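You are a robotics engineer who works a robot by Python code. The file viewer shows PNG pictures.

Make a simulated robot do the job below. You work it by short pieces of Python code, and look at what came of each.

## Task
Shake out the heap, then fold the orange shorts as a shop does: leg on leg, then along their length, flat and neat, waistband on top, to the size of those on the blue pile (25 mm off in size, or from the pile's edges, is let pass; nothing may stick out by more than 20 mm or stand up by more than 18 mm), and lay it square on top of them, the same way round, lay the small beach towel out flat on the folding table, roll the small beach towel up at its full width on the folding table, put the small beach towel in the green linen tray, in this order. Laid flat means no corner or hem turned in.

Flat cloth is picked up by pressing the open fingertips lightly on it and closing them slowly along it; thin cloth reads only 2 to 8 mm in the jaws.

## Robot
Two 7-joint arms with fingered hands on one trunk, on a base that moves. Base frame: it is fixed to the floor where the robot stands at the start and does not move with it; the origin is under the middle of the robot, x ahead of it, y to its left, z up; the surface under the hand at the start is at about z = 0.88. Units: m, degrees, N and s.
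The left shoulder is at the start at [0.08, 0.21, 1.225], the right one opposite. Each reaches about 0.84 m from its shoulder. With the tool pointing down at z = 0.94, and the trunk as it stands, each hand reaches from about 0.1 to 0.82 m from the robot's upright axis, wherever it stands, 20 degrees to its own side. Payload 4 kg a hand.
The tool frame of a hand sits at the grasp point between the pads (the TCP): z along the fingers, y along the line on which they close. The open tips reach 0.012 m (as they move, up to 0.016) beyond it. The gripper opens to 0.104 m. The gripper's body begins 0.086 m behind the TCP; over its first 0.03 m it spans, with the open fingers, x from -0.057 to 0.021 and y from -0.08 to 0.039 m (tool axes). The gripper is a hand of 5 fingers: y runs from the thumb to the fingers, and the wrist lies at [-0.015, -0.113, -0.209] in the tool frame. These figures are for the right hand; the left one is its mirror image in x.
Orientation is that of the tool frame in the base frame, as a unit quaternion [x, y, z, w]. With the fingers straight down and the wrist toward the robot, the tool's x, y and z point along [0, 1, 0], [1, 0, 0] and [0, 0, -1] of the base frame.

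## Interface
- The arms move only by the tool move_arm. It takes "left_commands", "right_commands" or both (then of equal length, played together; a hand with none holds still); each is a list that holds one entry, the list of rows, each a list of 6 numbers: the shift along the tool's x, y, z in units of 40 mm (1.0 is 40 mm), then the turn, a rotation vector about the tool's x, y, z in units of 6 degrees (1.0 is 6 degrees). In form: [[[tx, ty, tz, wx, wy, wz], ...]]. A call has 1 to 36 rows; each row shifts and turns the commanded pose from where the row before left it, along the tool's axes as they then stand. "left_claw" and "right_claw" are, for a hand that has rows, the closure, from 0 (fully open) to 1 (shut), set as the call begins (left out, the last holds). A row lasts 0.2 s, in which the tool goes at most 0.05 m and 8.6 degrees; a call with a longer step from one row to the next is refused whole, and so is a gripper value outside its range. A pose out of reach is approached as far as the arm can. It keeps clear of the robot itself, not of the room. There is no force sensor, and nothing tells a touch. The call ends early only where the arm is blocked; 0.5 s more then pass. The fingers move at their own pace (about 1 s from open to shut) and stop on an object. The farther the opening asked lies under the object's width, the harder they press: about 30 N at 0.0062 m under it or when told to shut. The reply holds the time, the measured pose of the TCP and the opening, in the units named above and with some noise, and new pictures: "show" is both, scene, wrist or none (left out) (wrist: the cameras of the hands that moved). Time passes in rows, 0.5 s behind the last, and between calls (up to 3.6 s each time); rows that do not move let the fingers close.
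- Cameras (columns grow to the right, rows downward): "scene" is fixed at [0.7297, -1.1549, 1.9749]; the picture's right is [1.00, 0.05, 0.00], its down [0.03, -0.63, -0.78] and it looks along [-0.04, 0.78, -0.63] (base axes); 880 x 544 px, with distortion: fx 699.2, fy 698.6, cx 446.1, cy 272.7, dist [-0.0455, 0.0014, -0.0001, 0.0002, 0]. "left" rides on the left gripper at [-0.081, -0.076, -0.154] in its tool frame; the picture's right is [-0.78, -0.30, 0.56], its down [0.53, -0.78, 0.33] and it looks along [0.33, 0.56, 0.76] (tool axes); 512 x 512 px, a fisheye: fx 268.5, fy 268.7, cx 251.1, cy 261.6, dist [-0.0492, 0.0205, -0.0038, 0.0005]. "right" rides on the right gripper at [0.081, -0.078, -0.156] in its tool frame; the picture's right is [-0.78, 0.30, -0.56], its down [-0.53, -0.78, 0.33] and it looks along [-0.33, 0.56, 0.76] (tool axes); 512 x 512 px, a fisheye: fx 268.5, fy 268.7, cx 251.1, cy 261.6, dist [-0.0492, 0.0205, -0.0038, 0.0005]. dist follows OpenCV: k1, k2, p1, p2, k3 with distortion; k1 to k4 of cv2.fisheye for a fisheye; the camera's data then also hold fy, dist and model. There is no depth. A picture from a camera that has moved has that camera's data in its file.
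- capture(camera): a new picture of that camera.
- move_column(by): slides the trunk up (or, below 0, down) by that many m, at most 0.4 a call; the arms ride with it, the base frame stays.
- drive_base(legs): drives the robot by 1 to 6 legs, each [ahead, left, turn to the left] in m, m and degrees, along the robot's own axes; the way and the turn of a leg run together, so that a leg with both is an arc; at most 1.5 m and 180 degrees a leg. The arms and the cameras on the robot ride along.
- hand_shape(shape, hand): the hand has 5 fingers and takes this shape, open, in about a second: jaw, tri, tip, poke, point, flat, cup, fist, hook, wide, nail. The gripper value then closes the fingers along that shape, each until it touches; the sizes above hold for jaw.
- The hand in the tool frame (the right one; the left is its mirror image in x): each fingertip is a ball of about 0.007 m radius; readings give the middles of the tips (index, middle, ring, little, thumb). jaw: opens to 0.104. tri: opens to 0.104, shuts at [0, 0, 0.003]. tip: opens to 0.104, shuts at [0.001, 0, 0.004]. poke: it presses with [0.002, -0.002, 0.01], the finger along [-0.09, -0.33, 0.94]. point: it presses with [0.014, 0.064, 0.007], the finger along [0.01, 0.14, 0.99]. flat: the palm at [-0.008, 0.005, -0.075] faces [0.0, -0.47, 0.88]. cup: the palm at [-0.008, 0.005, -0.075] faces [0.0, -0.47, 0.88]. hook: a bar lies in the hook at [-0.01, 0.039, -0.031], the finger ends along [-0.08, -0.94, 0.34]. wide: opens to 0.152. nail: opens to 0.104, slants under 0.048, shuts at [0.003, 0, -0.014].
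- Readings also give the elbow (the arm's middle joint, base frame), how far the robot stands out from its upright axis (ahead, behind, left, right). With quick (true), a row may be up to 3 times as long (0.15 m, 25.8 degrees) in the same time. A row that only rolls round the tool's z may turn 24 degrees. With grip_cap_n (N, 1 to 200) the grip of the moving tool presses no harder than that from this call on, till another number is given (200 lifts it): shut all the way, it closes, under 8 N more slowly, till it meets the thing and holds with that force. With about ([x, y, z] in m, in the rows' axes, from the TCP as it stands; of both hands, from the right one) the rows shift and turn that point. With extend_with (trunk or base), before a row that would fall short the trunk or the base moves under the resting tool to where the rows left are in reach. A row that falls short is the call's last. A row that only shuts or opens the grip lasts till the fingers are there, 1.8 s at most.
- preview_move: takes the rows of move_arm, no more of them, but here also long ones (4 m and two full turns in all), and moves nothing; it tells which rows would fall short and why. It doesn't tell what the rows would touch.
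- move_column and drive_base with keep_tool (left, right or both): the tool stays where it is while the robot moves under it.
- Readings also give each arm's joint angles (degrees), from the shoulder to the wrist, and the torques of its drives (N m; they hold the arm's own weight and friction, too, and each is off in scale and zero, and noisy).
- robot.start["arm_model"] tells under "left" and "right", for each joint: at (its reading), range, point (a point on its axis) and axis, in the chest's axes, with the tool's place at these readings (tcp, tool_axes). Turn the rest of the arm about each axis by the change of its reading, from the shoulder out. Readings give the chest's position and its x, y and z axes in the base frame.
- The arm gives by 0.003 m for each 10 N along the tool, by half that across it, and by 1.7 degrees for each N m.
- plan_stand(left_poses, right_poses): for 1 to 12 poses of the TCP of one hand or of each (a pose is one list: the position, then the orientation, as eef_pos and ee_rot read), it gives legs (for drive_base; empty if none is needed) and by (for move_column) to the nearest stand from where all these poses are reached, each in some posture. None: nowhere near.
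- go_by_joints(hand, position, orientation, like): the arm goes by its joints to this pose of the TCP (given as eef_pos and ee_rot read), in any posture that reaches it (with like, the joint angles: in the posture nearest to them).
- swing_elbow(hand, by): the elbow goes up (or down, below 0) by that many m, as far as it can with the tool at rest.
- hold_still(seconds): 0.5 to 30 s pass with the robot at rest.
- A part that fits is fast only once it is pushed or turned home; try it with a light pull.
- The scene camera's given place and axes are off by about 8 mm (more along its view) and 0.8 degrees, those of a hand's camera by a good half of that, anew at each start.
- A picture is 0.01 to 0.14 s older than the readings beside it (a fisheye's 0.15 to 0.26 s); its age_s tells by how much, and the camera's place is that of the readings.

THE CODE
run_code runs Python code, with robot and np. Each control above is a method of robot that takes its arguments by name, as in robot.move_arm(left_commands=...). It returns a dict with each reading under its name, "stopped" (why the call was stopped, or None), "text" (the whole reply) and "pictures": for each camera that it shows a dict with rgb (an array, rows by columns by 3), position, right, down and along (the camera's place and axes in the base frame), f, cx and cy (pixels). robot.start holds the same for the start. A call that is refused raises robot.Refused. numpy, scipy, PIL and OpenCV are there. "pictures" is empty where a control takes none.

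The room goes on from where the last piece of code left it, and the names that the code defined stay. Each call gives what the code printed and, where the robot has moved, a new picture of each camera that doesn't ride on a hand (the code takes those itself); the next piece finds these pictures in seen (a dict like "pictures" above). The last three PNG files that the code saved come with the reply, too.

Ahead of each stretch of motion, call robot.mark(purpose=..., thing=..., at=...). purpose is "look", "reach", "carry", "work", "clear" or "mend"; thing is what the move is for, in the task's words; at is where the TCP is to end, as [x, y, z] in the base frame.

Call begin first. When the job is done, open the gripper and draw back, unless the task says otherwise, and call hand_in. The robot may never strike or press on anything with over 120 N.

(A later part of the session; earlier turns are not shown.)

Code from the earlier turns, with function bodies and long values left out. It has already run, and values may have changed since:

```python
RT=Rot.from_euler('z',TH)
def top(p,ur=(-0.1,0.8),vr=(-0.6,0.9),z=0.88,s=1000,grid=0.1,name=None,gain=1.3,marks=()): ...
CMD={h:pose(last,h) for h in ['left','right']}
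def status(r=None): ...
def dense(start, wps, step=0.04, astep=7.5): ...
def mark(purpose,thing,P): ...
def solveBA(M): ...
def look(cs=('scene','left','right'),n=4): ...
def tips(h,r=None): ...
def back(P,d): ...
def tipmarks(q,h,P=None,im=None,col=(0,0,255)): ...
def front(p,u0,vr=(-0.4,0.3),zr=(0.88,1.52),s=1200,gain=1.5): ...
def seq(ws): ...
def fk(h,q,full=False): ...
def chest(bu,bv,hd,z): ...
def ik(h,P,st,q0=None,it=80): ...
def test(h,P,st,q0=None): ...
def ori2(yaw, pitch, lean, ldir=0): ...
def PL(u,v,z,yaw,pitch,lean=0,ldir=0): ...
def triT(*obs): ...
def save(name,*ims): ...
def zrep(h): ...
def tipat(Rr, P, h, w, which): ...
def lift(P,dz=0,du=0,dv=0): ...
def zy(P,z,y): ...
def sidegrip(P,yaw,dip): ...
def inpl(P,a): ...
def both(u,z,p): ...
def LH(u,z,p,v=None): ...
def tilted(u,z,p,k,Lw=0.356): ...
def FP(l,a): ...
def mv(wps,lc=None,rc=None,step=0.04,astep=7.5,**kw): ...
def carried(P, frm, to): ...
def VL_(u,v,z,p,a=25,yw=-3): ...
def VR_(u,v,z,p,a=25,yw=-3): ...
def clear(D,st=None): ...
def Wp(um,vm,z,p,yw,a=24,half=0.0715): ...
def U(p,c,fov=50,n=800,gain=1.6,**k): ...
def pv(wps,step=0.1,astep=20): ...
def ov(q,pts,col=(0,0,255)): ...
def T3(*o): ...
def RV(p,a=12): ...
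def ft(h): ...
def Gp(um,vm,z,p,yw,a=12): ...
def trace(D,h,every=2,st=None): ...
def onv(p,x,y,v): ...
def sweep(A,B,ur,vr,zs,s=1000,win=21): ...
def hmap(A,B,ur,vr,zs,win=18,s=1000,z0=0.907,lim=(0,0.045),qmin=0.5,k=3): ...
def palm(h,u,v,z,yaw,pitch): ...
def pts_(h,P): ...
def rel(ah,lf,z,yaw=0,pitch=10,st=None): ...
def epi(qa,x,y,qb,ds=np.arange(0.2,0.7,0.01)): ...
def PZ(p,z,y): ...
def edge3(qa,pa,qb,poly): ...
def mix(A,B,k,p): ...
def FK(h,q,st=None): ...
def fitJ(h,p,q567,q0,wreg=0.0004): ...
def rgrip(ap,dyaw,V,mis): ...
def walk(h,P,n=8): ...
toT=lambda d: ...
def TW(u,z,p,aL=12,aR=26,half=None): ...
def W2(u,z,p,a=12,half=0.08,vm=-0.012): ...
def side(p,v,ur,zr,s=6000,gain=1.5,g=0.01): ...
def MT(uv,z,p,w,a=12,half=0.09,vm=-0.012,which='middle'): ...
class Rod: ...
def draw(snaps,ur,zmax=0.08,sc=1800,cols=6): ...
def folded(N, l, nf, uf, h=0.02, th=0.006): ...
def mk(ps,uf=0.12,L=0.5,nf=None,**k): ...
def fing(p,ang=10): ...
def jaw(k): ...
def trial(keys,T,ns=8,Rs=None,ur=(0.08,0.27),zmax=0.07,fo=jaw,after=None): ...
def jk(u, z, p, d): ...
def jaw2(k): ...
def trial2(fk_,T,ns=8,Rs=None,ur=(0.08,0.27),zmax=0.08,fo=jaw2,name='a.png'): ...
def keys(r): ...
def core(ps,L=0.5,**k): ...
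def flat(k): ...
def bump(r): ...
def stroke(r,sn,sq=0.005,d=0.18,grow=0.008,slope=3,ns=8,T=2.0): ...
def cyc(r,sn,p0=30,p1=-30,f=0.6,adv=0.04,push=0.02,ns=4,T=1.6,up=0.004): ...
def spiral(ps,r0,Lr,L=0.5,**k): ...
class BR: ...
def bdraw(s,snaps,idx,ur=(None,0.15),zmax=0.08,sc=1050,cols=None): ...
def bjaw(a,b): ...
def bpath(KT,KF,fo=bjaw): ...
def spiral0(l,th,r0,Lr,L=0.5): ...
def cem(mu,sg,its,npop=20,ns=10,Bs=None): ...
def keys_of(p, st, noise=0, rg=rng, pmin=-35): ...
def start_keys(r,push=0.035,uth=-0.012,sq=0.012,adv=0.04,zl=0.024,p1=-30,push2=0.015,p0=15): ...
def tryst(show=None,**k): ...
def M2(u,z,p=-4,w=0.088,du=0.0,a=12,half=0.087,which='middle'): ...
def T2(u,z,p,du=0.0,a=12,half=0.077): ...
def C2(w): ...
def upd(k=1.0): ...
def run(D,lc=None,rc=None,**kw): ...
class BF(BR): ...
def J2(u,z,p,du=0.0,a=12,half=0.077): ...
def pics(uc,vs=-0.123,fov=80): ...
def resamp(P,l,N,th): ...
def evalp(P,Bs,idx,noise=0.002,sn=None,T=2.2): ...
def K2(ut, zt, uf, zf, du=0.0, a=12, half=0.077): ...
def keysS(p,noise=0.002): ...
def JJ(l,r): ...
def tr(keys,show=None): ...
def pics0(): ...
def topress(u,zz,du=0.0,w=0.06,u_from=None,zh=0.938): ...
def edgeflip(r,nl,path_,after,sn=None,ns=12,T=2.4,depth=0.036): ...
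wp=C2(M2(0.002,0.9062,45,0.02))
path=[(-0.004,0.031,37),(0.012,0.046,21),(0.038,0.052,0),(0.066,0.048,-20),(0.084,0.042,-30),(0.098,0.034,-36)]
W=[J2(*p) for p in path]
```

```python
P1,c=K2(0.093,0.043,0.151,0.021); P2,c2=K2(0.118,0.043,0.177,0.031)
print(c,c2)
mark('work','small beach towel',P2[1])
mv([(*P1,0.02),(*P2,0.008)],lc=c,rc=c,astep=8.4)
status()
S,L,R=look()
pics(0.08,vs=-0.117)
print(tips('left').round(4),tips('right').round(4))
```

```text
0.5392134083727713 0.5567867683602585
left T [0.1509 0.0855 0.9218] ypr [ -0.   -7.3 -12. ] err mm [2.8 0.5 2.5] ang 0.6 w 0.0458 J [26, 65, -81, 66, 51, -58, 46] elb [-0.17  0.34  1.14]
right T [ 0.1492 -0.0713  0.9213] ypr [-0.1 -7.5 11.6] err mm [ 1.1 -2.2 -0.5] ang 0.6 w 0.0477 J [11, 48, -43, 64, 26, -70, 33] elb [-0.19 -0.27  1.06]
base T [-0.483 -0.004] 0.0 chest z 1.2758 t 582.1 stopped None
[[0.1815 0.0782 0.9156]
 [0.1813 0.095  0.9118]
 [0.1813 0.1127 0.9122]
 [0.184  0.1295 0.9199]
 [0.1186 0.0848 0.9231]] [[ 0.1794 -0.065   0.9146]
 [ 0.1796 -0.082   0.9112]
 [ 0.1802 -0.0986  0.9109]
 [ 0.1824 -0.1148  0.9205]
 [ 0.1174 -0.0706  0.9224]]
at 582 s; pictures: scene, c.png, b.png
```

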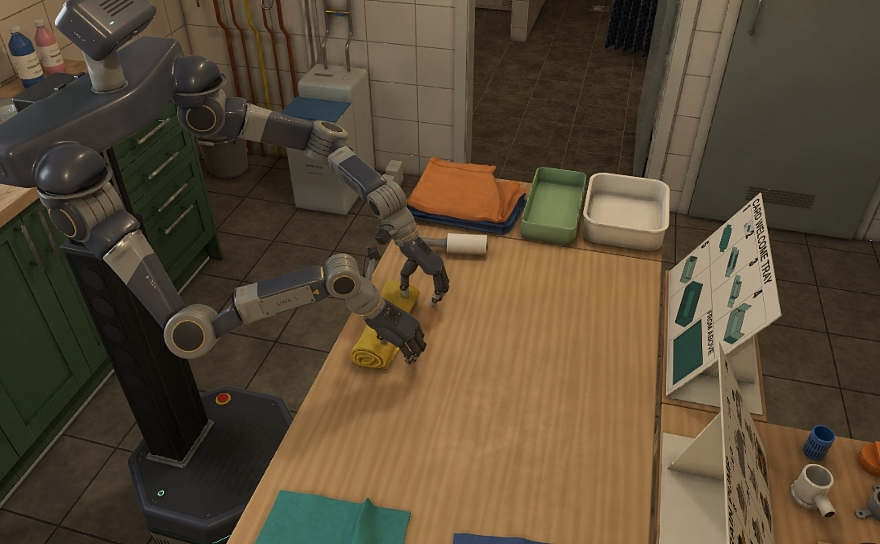

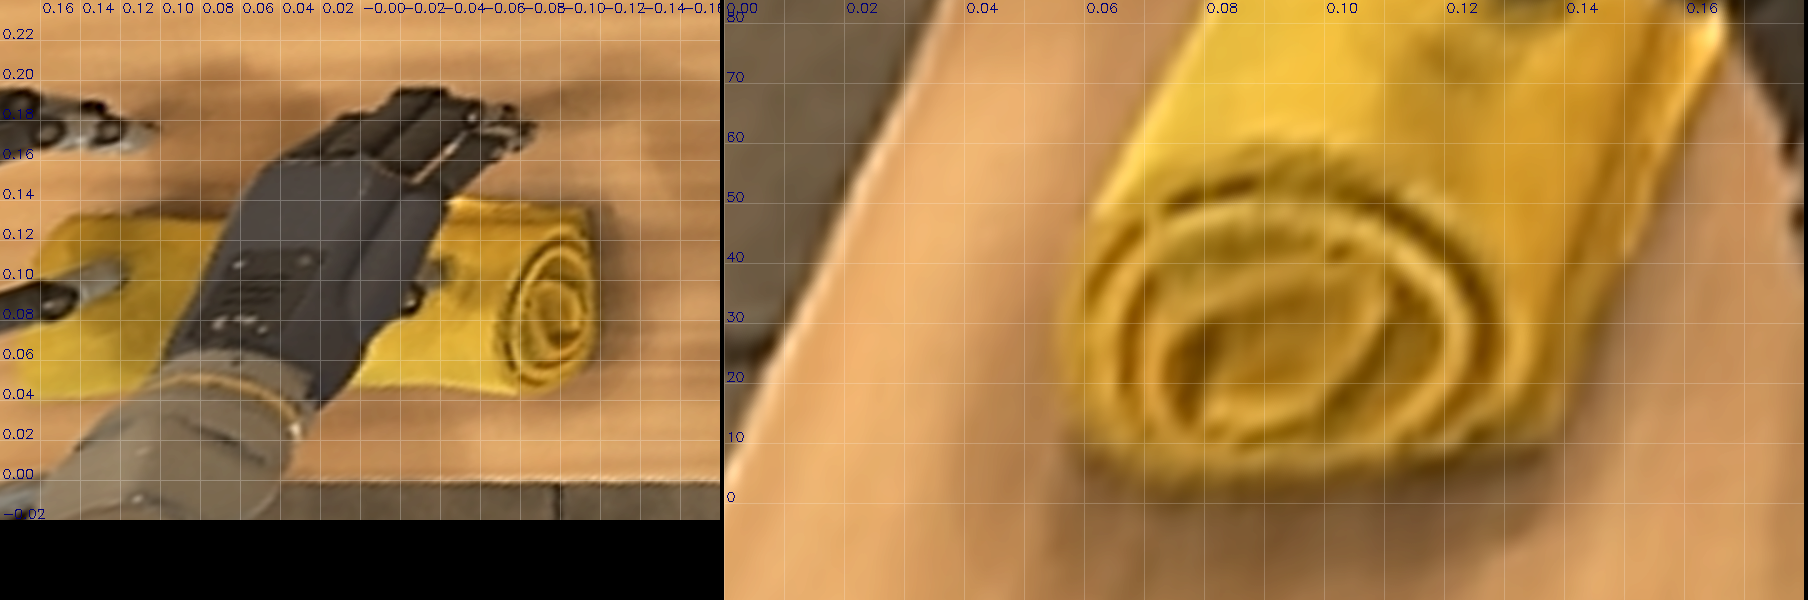

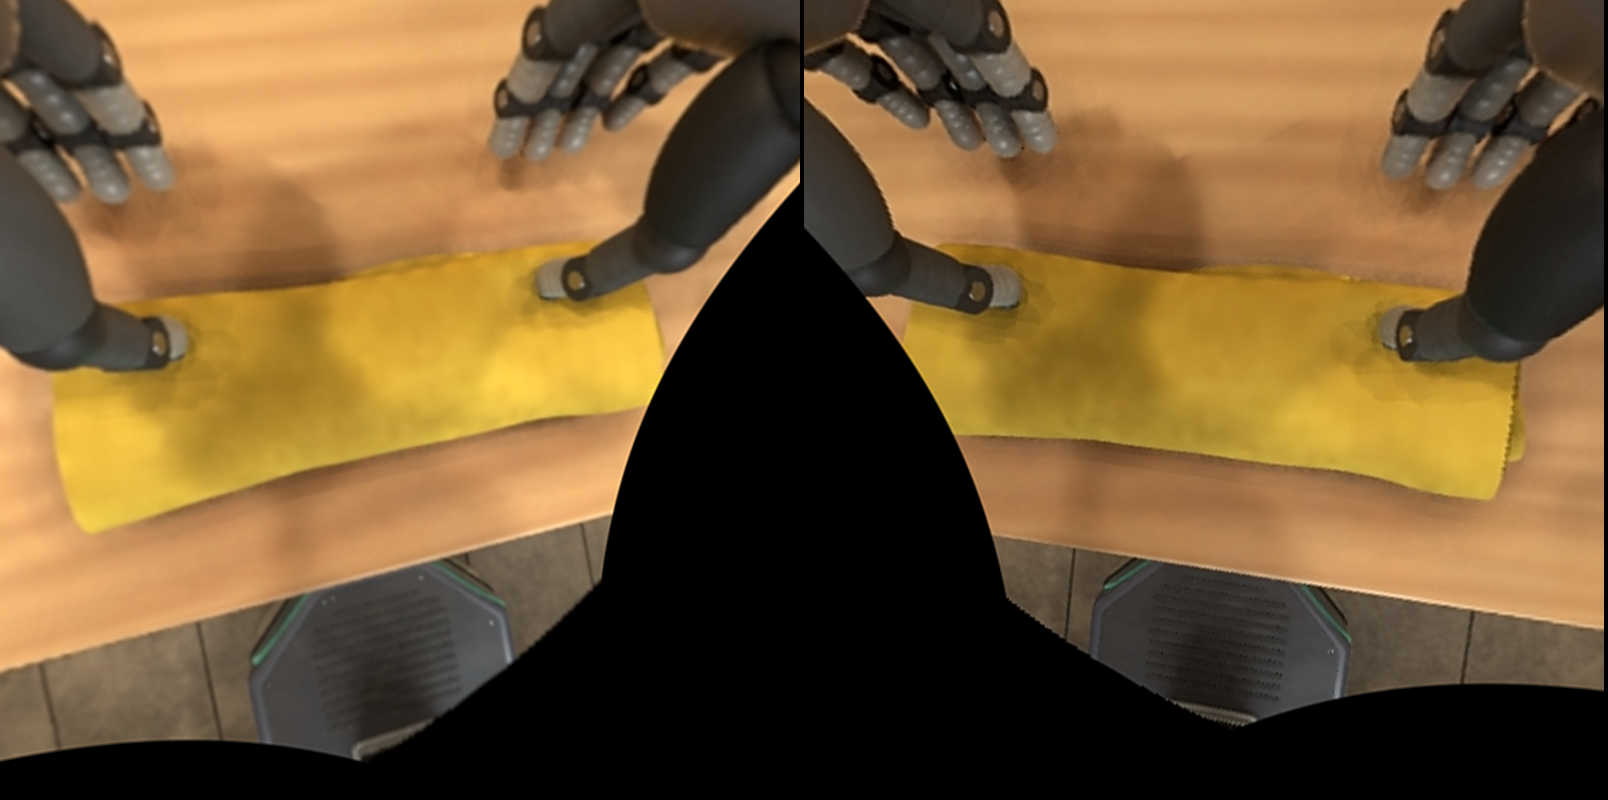

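```python
P1,c=K2(0.117,0.060,0.177,0.052); P2,c=K2(0.092,0.085,0.153,0.088)
mark('clear','small beach towel',P2[1])
mv([(*P1,0.018),(*P2,0.025)])
status()
S,L,R=look()
pics(0.08,vs=-0.117)
print(tips('left').round(4),tips('right').round(4))
```

```text
left T [0.1236 0.0866 0.9723] ypr [  0.2   7.4 -11.9] err mm [1.6 1.6 3.5] ang 1.1 w 0.0458 J [37, 62, -85, 88, 32, -58, 60] elb [-0.2   0.38  1.13]
right T [ 0.1229 -0.0687  0.9712] ypr [ 0.1  7.  11.7] err mm [ 0.9  0.4 -0.1] ang 0.7 w 0.0477 J [18, 38, -46, 86, 14, -69, 36] elb [-0.24 -0.28  1.03]
base T [-0.483 -0.004] 0.0 chest z 1.2745 t 583.3 stopped None
[[0.1547 0.0794 0.9741]
 [0.1555 0.0962 0.9704]
 [0.1553 0.114  0.9707]
 [0.1559 0.1307 0.9789]
 [0.092  0.0857 0.9654]] [[ 0.1538 -0.0622  0.9723]
 [ 0.1549 -0.0792  0.969 ]
 [ 0.1557 -0.0958  0.9689]
 [ 0.1555 -0.112   0.9787]
 [ 0.0919 -0.0681  0.9644]]
at 583 s; pictures: scene, c.png, b.png
```

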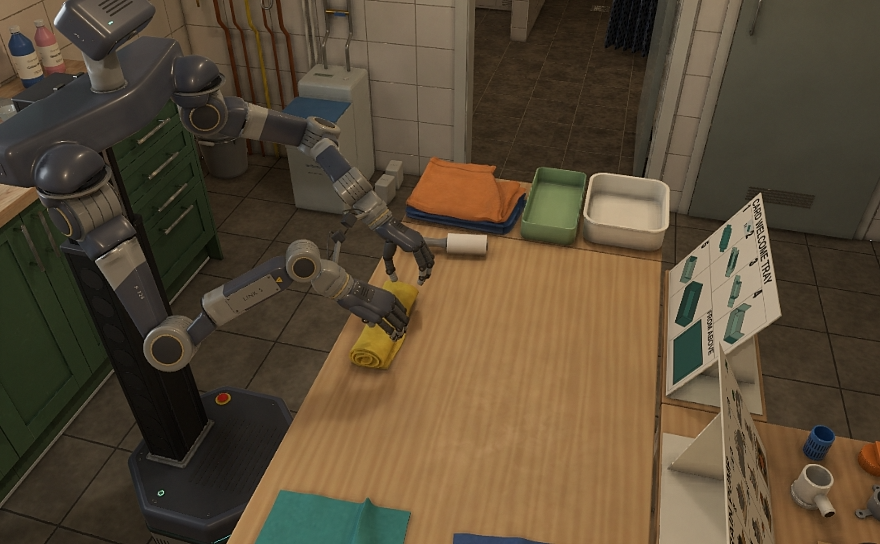

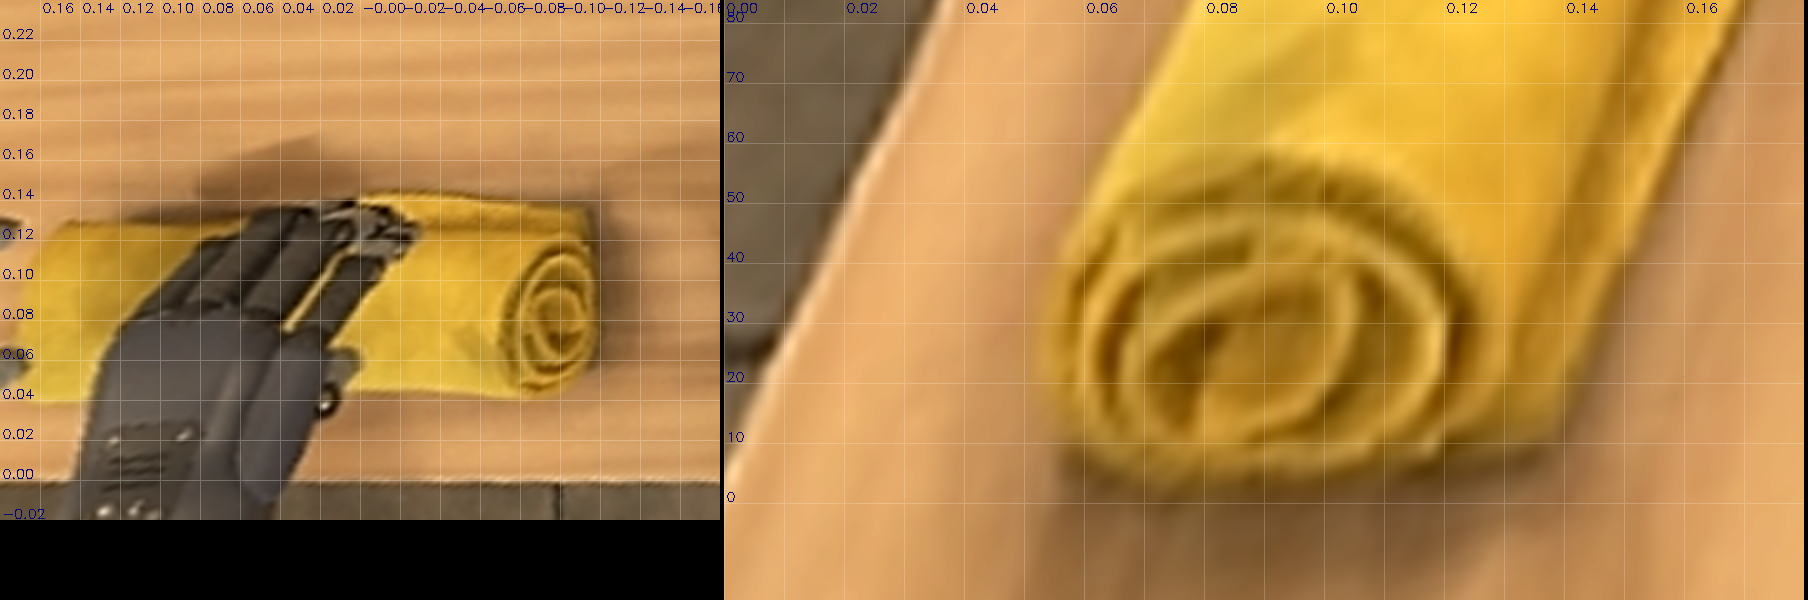

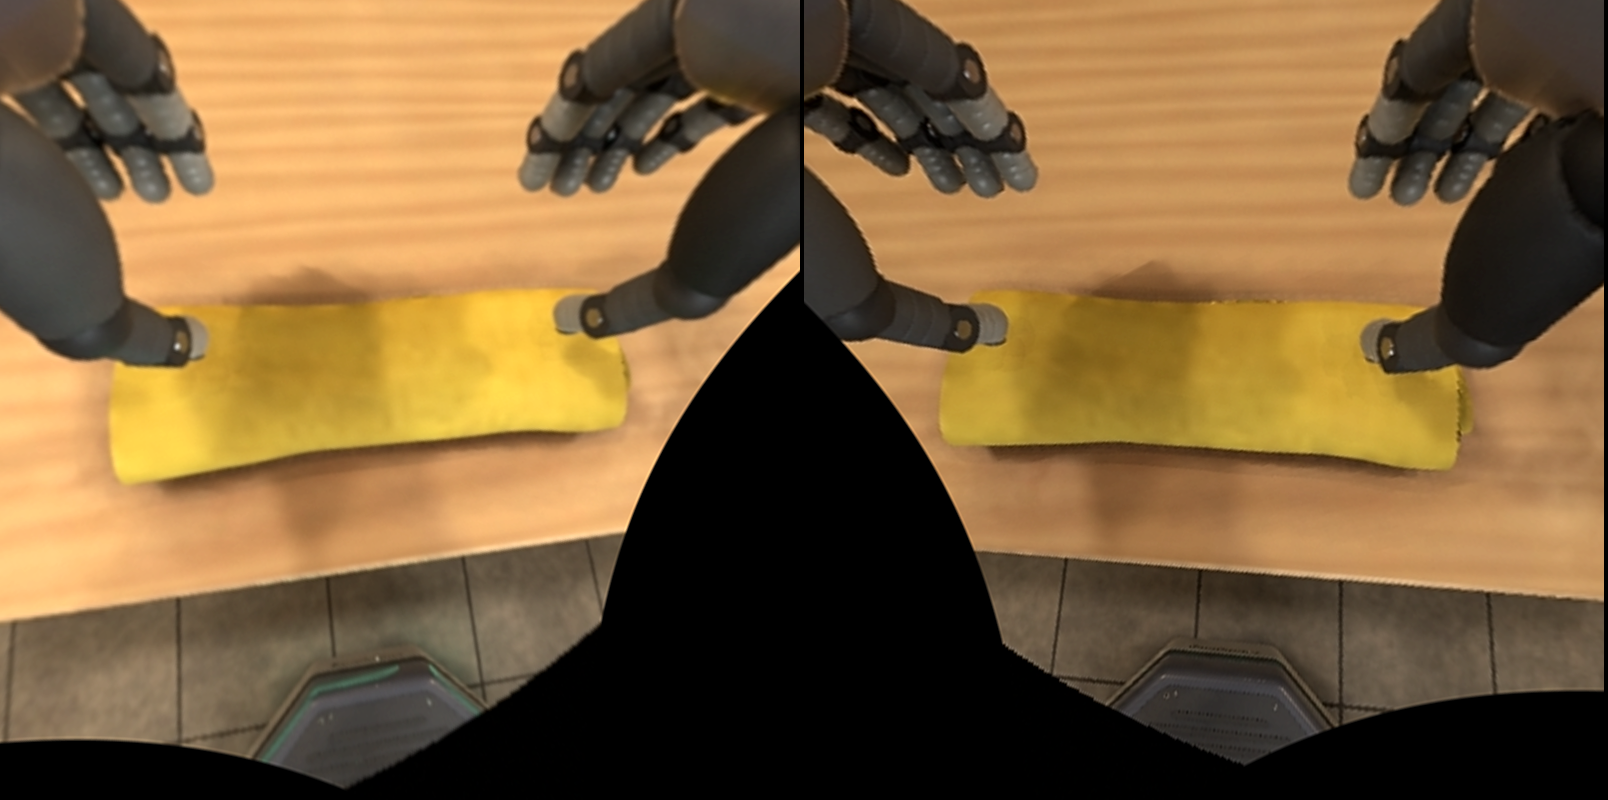

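```python
P0,c0=K2(0.040,0.075,0.149,0.098); P1,c=K2(0.035,0.040,0.145,0.069); P2,c=K2(0.035,0.014,0.145,0.043)
print(c0,c)
mark('reach','small beach towel',P2[1])
mv([(*P0,0.015),(*P1,0.02),(*P2,0.013)],lc=c,rc=c)
print(tips('left').round(4),tips('right').round(4))
G,cg=K2(0.072,0.030,0.110,0.040)
print(cg)
mark('work','small beach towel',G[1])
mv([(*G,0.003),G],lc=cg,rc=cg)
status()
S,L,R=look()
pics(0.08,vs=-0.117)
print(tips('left').round(4),tips('right').round(4))
```

```text
0.06405079389728696 0.041362221889270745
[[0.144  0.0786 0.926 ]
 [0.1457 0.0973 0.9228]
 [0.1454 0.1134 0.9231]
 [0.1394 0.132  0.9368]
 [0.035  0.0855 0.8931]] [[ 0.1407 -0.0629  0.926 ]
 [ 0.1462 -0.0798  0.9255]
 [ 0.1462 -0.0969  0.9239]
 [ 0.1406 -0.1155  0.939 ]
 [ 0.0354 -0.07    0.8961]]
0.7584694530484998
left T [0.0908 0.0871 0.9203] ypr [  0.3  20.8 -12.1] err mm [1.3 2.  3.2] ang 0.8 w 0.0309 J [50, 44, -97, 95, -2, -46, 71] elb [-0.28  0.38  1.06]
right T [ 0.0903 -0.0688  0.9186] ypr [ 0.2 20.6 11.5] err mm [ 0.8  0.3 -1. ] ang 0.6 w 0.0315 J [28, 16, -53, 93, -6, -47, 34] elb [-0.34 -0.26  0.98]
base T [-0.483 -0.004] 0.0 chest z 1.275 t 586.3 stopped None
[[0.1129 0.0806 0.9254]
 [0.1135 0.097  0.9214]
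 [0.1131 0.1139 0.9228]
 [0.1115 0.1319 0.9314]
 [0.0688 0.086  0.9083]] [[ 0.1125 -0.0623  0.9241]
 [ 0.1136 -0.0785  0.9209]
 [ 0.1144 -0.0969  0.9216]
 [ 0.1127 -0.1128  0.9298]
 [ 0.0707 -0.0683  0.9078]]
at 587 s; pictures: scene, c.png, b.png
```

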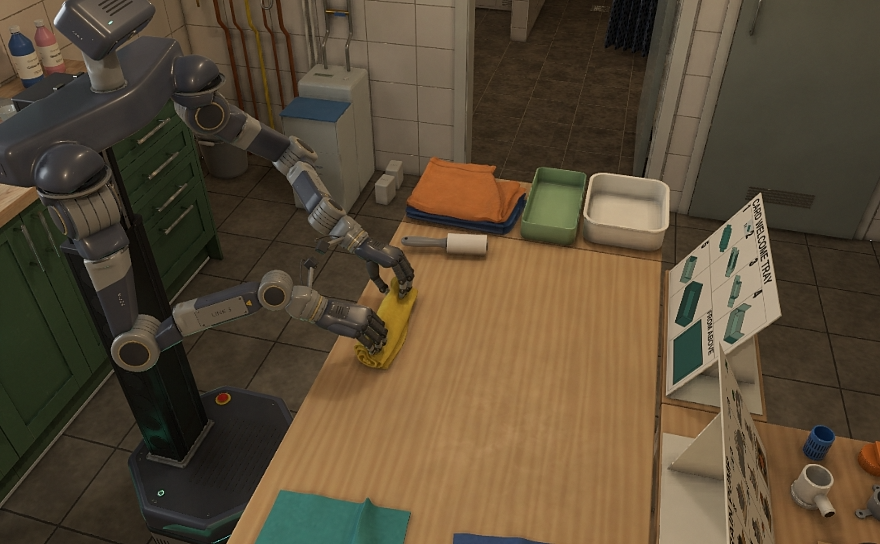

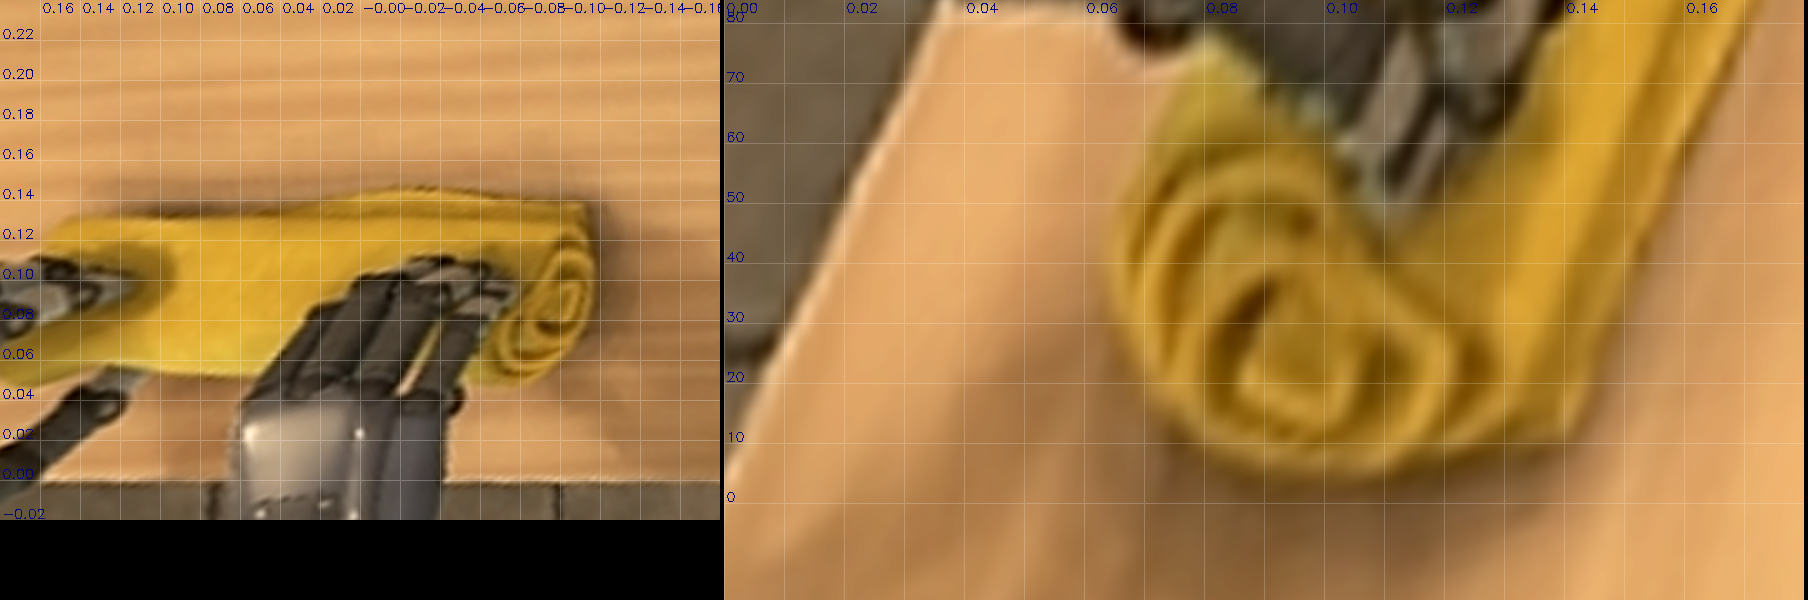

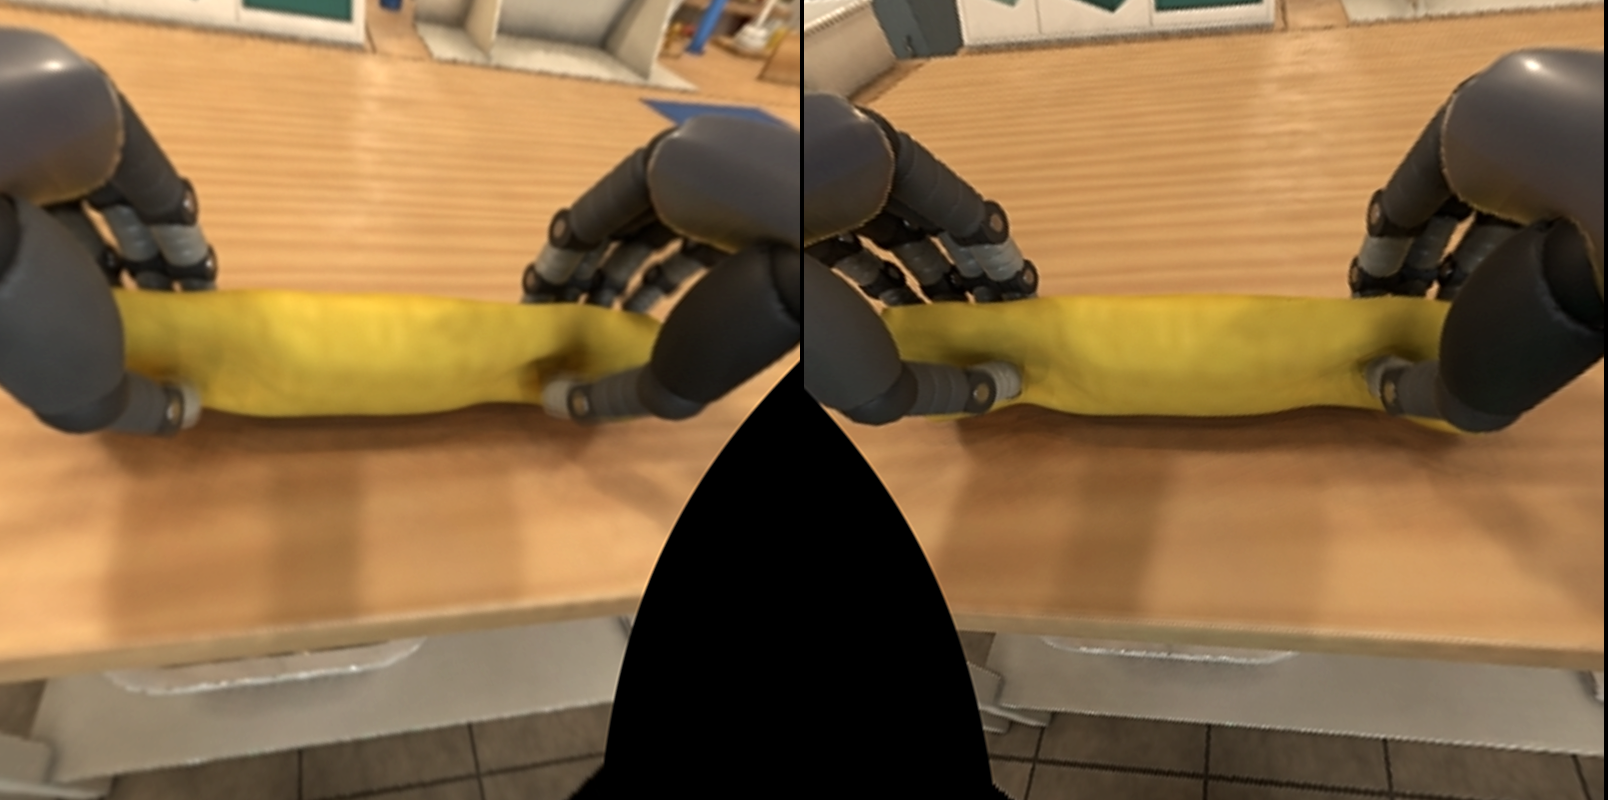

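```python
path=[(0.096,0.042,5),(0.102,0.046,-12),(0.106,0.046,-26),(0.110,0.042,-36)]
W=[J2(*p) for p in path]
clear(dense(CMD,W,0.014,7))
mark('work','small beach towel',W[-1][1])
mv(W,step=0.014,astep=7)
status()
S,L,R=look()
pics(0.08,vs=-0.117)
print(tips('left').round(4),tips('right').round(4))
```

```text
left least table clearance (np.float64(0.118), 'w7', [-0.02, 0.13, 1.04]) ik err 0.0002 end q [12, 72, -76, 36, 77, -78, 30]
right least table clearance (np.float64(0.12), 'w7', [-0.02, -0.12, 1.04]) ik err 0.0001 end q [2, 63, -39, 35, 43, -87, 26]
left T [0.1122 0.088  0.9254] ypr [ -0.1 -35.2 -12.3] err mm [0.1 2.2 2.6] ang 0.8 w 0.0169 J [14, 72, -76, 41, 75, -79, 32] elb [-0.13  0.29  1.18]
right T [ 0.1123 -0.0685  0.9251] ypr [  0.2 -35.6  11.6] err mm [ 0.3  1.3 -0.2] ang 0.7 w 0.0173 J [3, 62, -39, 38, 42, -88, 27] elb [-0.14 -0.24  1.12]
base T [-0.483 -0.004] 0.0 chest z 1.2741 t 589.6 stopped None
[[0.1227 0.0805 0.9143]
 [0.1199 0.0979 0.9126]
 [0.1179 0.1152 0.9142]
 [0.1234 0.1316 0.9208]
 [0.0924 0.0865 0.9338]] [[ 0.1227 -0.0612  0.9154]
 [ 0.1209 -0.0792  0.9126]
 [ 0.1164 -0.0945  0.9141]
 [ 0.1245 -0.1121  0.9211]
 [ 0.0947 -0.068   0.9336]]
at 590 s; pictures: scene, c.png, b.png
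```

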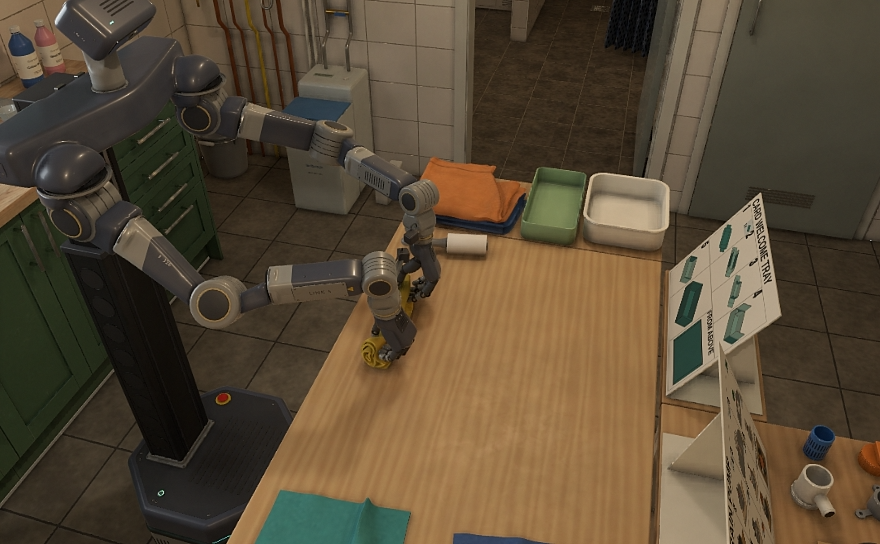

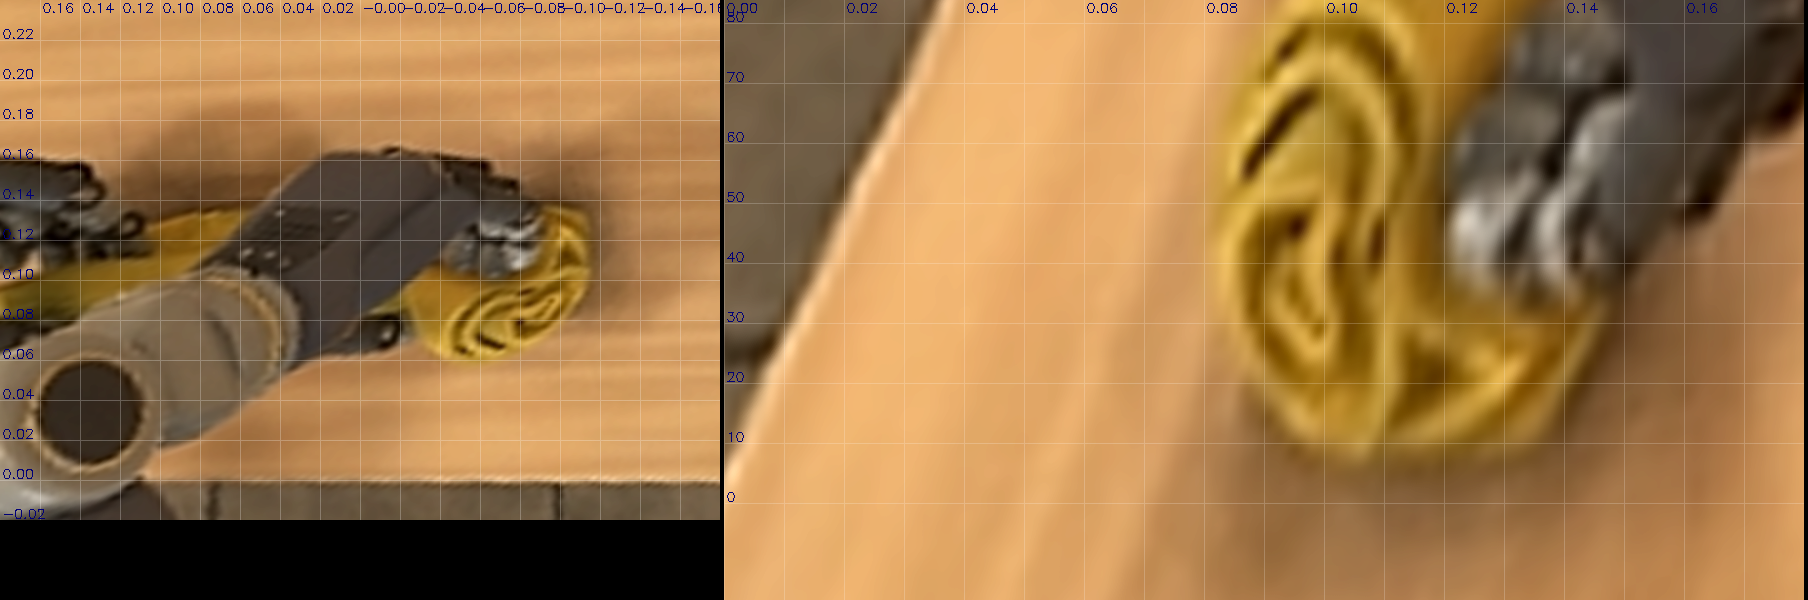

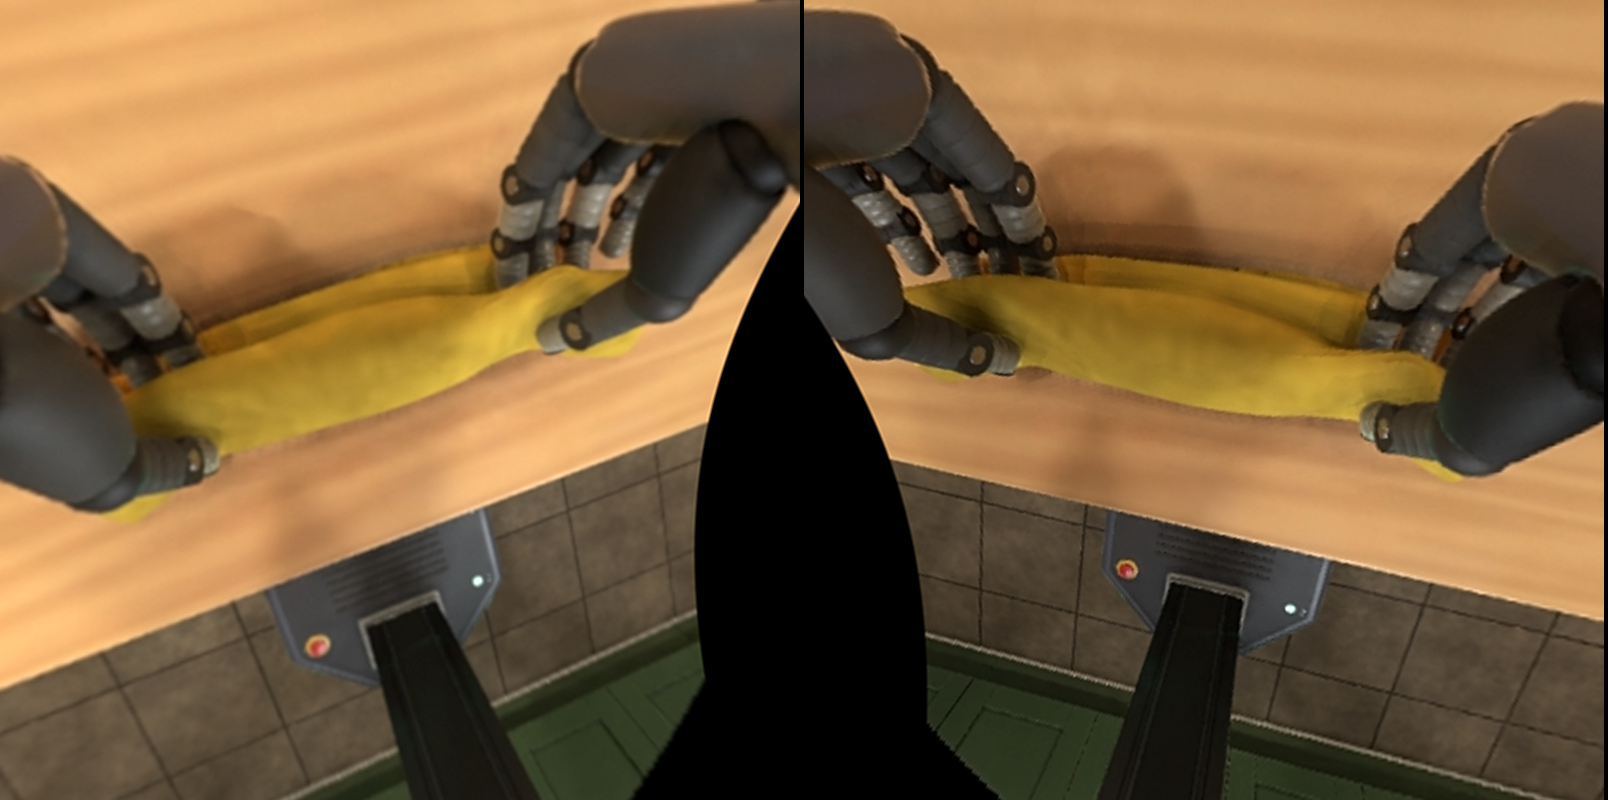

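```python
path=[(0.116,0.056,-36),(0.124,0.066,-35)]
W=[J2(*p) for p in path]
clear(dense(CMD,W,0.014,7))
mark('work','small beach towel',W[-1][1])
mv(W,step=0.01,astep=7)
status()
S,L,R=look()
def pics2(uc,vs=-0.117,z1=1.0,fov=80):
    save('c.png',top(S,(uc-0.1,uc+0.16),(-0.18,0.18),0.886,2000,0.02,gain=1.4),side(S,vs,(uc-0.08,uc+0.10),(0.865,z1),s=5000))
    save('b.png',U(L,(uc,0.0,0.9),fov=fov,n=800,gain=1.3,up=RT.apply([0.7,0,0.7])),U(R,(uc,0.0,0.9),fov=fov,n=800,gain=1.3,up=RT.apply([0.7,0,0.7])))
pics2(0.11)
print(tips('left').round(4),tips('right').round(4))
```

```text
left least table clearance (np.float64(0.164), 'w7', [0.14, 0.13, 1.09]) ik err 0.0001 end q [10, 75, -74, 34, 76, -80, 29]
right least table clearance (np.float64(0.167), 'w7', [0.14, -0.12, 1.09]) ik err 0.0002 end q [1, 67, -38, 33, 43, -88, 25]
left T [0.1277 0.0873 0.9508] ypr [  0.2 -34.1 -12.1] err mm [1.8 1.6 4. ] ang 0.9 w 0.017 J [13, 74, -74, 39, 75, -80, 31] elb [-0.12  0.29  1.19]
right T [ 0.1262 -0.0695  0.948 ] ypr [  0.  -34.8  11.3] err mm [ 0.2  0.2 -1.3] ang 0.7 w 0.0174 J [2, 66, -38, 36, 42, -89, 26] elb [-0.14 -0.23  1.14]
base T [-0.483 -0.004] 0.0 chest z 1.2741 t 591.0 stopped None
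[[0.1385 0.08   0.9399]
 [0.1357 0.0973 0.9381]
 [0.1319 0.1147 0.941 ]
 [0.1389 0.131  0.9465]
 [0.1078 0.0858 0.9589]] [[ 0.1373 -0.0628  0.9374]
 [ 0.1349 -0.08    0.9338]
 [ 0.1303 -0.0956  0.9371]
 [ 0.1383 -0.1131  0.9443]
 [ 0.1092 -0.0688  0.9556]]
at 591 s; pictures: scene, c.png, b.png
```

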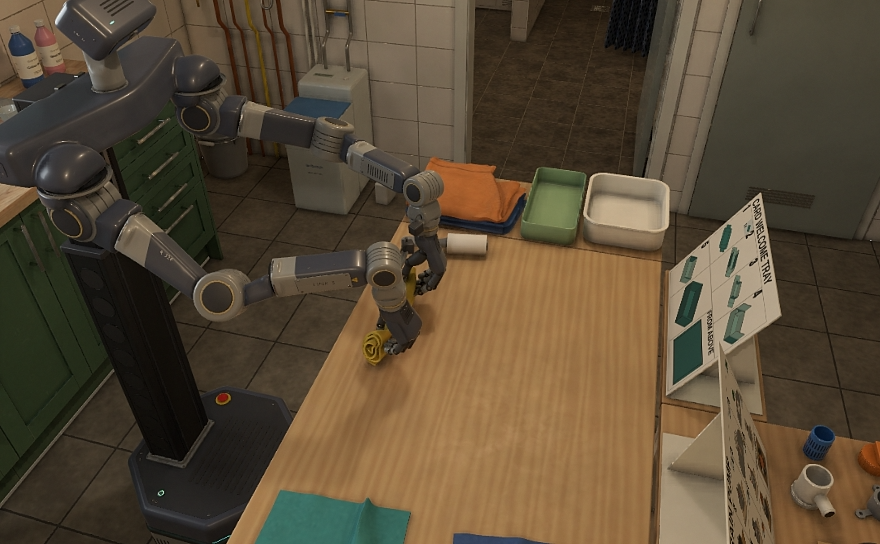

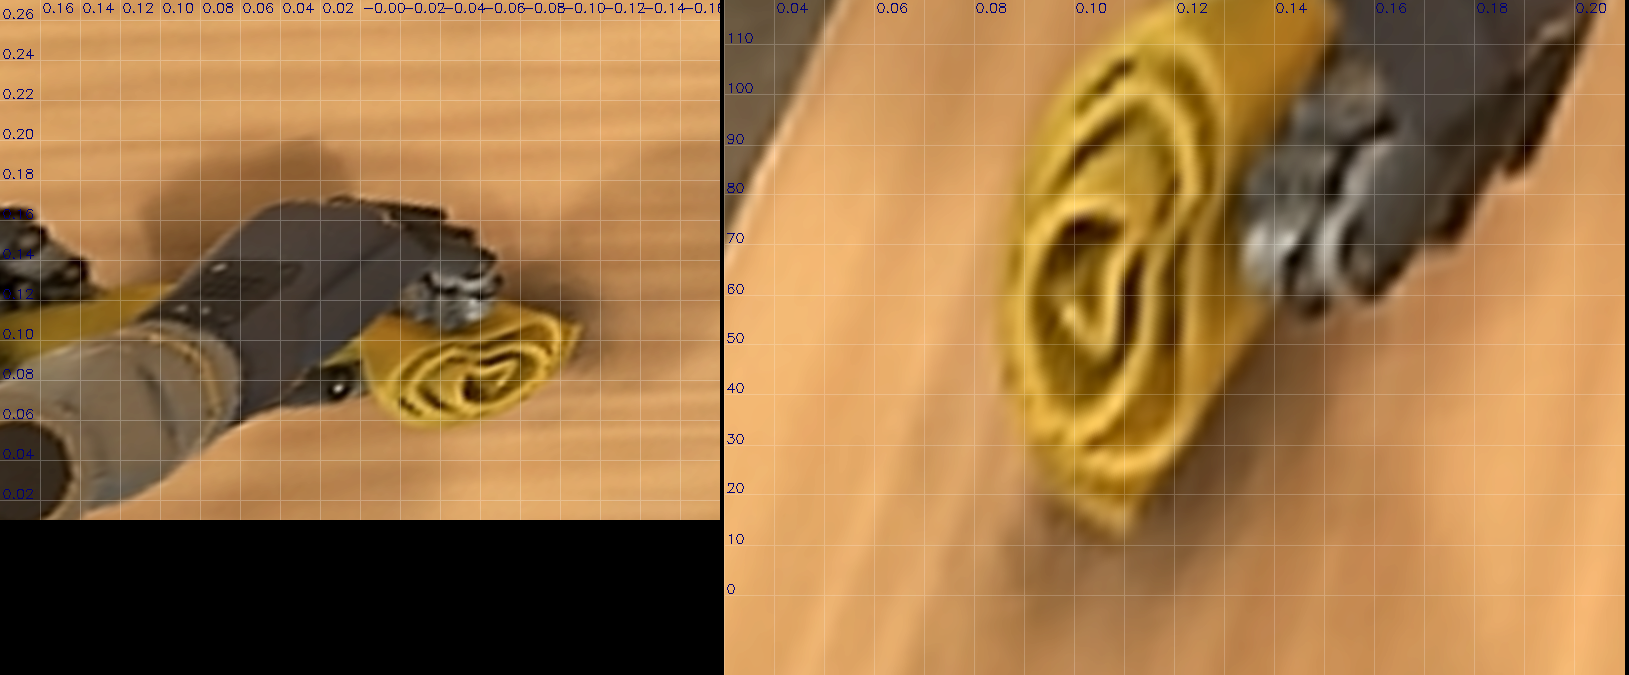

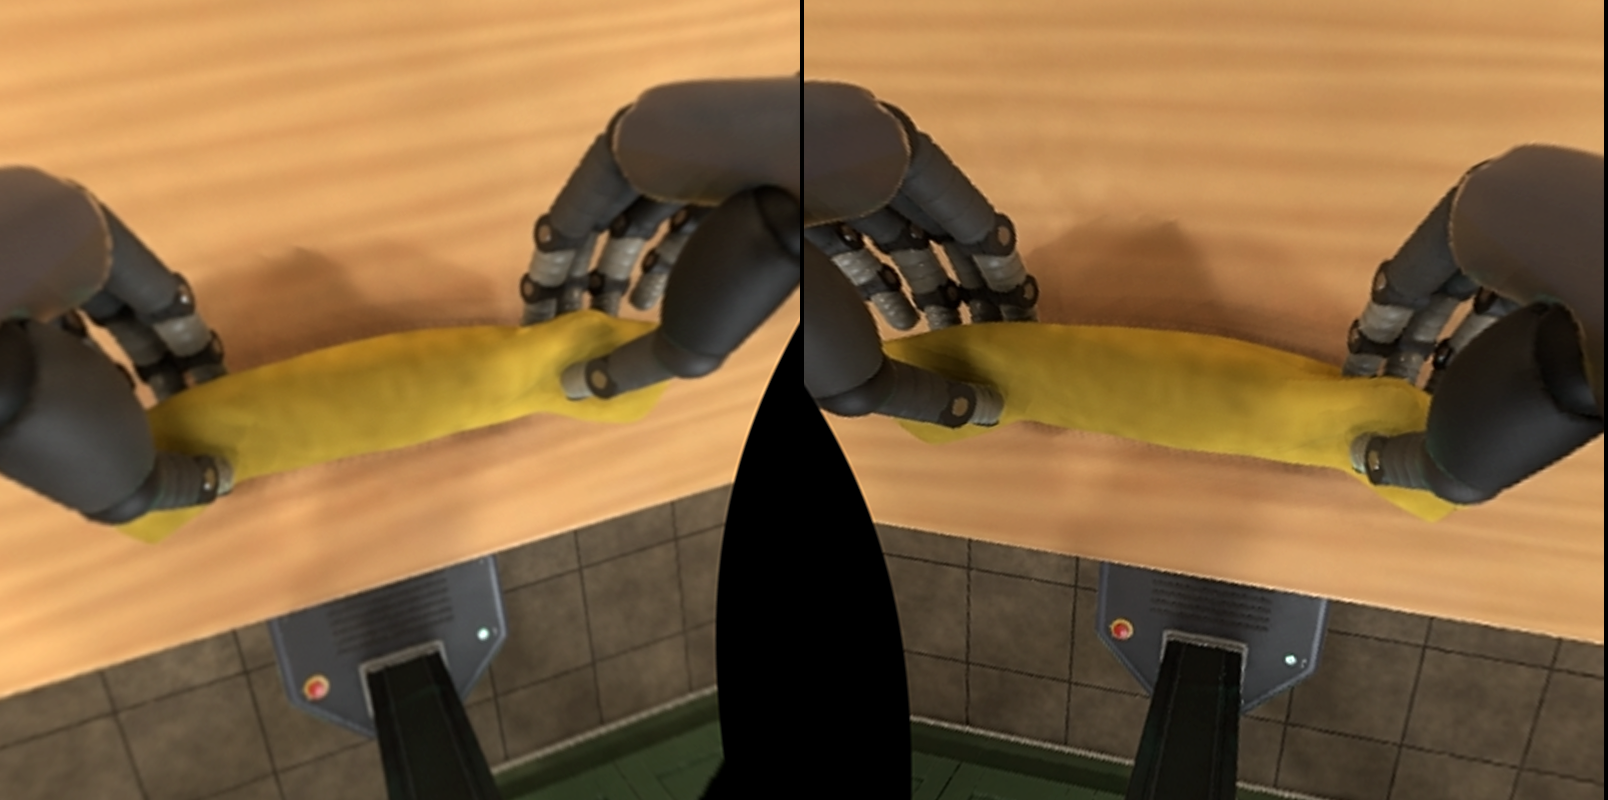

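```python
W=[J2(0.131,0.056,-33),J2(0.136,0.048,-31)]
clear(dense(CMD,W,0.014,7))
mark('work','small beach towel',W[-1][1])
mv(W,step=0.008,astep=7)
S,L,R=look()
im0=side(S,-0.11,(0.04,0.22),(0.865,1.0),s=5000)
P1,c=K2(0.122,0.056,0.184,0.040); P2,c2=K2(0.127,0.057,0.190,0.050)
print(c,c2)
mv([(*P1,0.02),(*P2,0.008)],lc=c,rc=c,astep=8.4)
status()
S,L,R=look()
pics2(0.12,vs=-0.112)
save('a.png',im0)
print(tips('left').round(4),tips('right').round(4))
```

```text
left least table clearance (np.float64(0.166), 'w7', [0.15, 0.13, 1.09]) ik err 0.0001 end q [10, 73, -74, 35, 74, -75, 28]
right least table clearance (np.float64(0.168), 'w7', [0.15, -0.12, 1.09]) ik err 0.0 end q [1, 65, -38, 33, 41, -83, 25]
0.5199591149152727 0.5261575233506037
left T [0.1587 0.0862 0.9396] ypr [  0.   -2.3 -12. ] err mm [-0.1  1.1  3.8] ang 0.7 w 0.0491 J [28, 67, -84, 69, 49, -54, 51] elb [-0.17  0.35  1.16]
right T [ 0.1601 -0.0696  0.9375] ypr [-0.1 -2.5 11.6] err mm [ 1.4 -0.5 -0.8] ang 0.7 w 0.0478 J [13, 48, -45, 67, 24, -67, 34] elb [-0.2  -0.28  1.06]
base T [-0.483 -0.004] 0.0 chest z 1.2739 t 593.6 stopped None
[[0.1908 0.0799 0.9357]
 [0.1912 0.0966 0.9325]
 [0.1907 0.1123 0.9321]
 [0.1938 0.1312 0.9408]
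 [0.126  0.0852 0.9382]] [[ 0.1925 -0.0634  0.9338]
 [ 0.1917 -0.0791  0.9302]
 [ 0.1928 -0.0969  0.9306]
 [ 0.194  -0.1139  0.9393]
 [ 0.1272 -0.069   0.9364]]
at 594 s; pictures: scene, c.png, b.png, a.png
```

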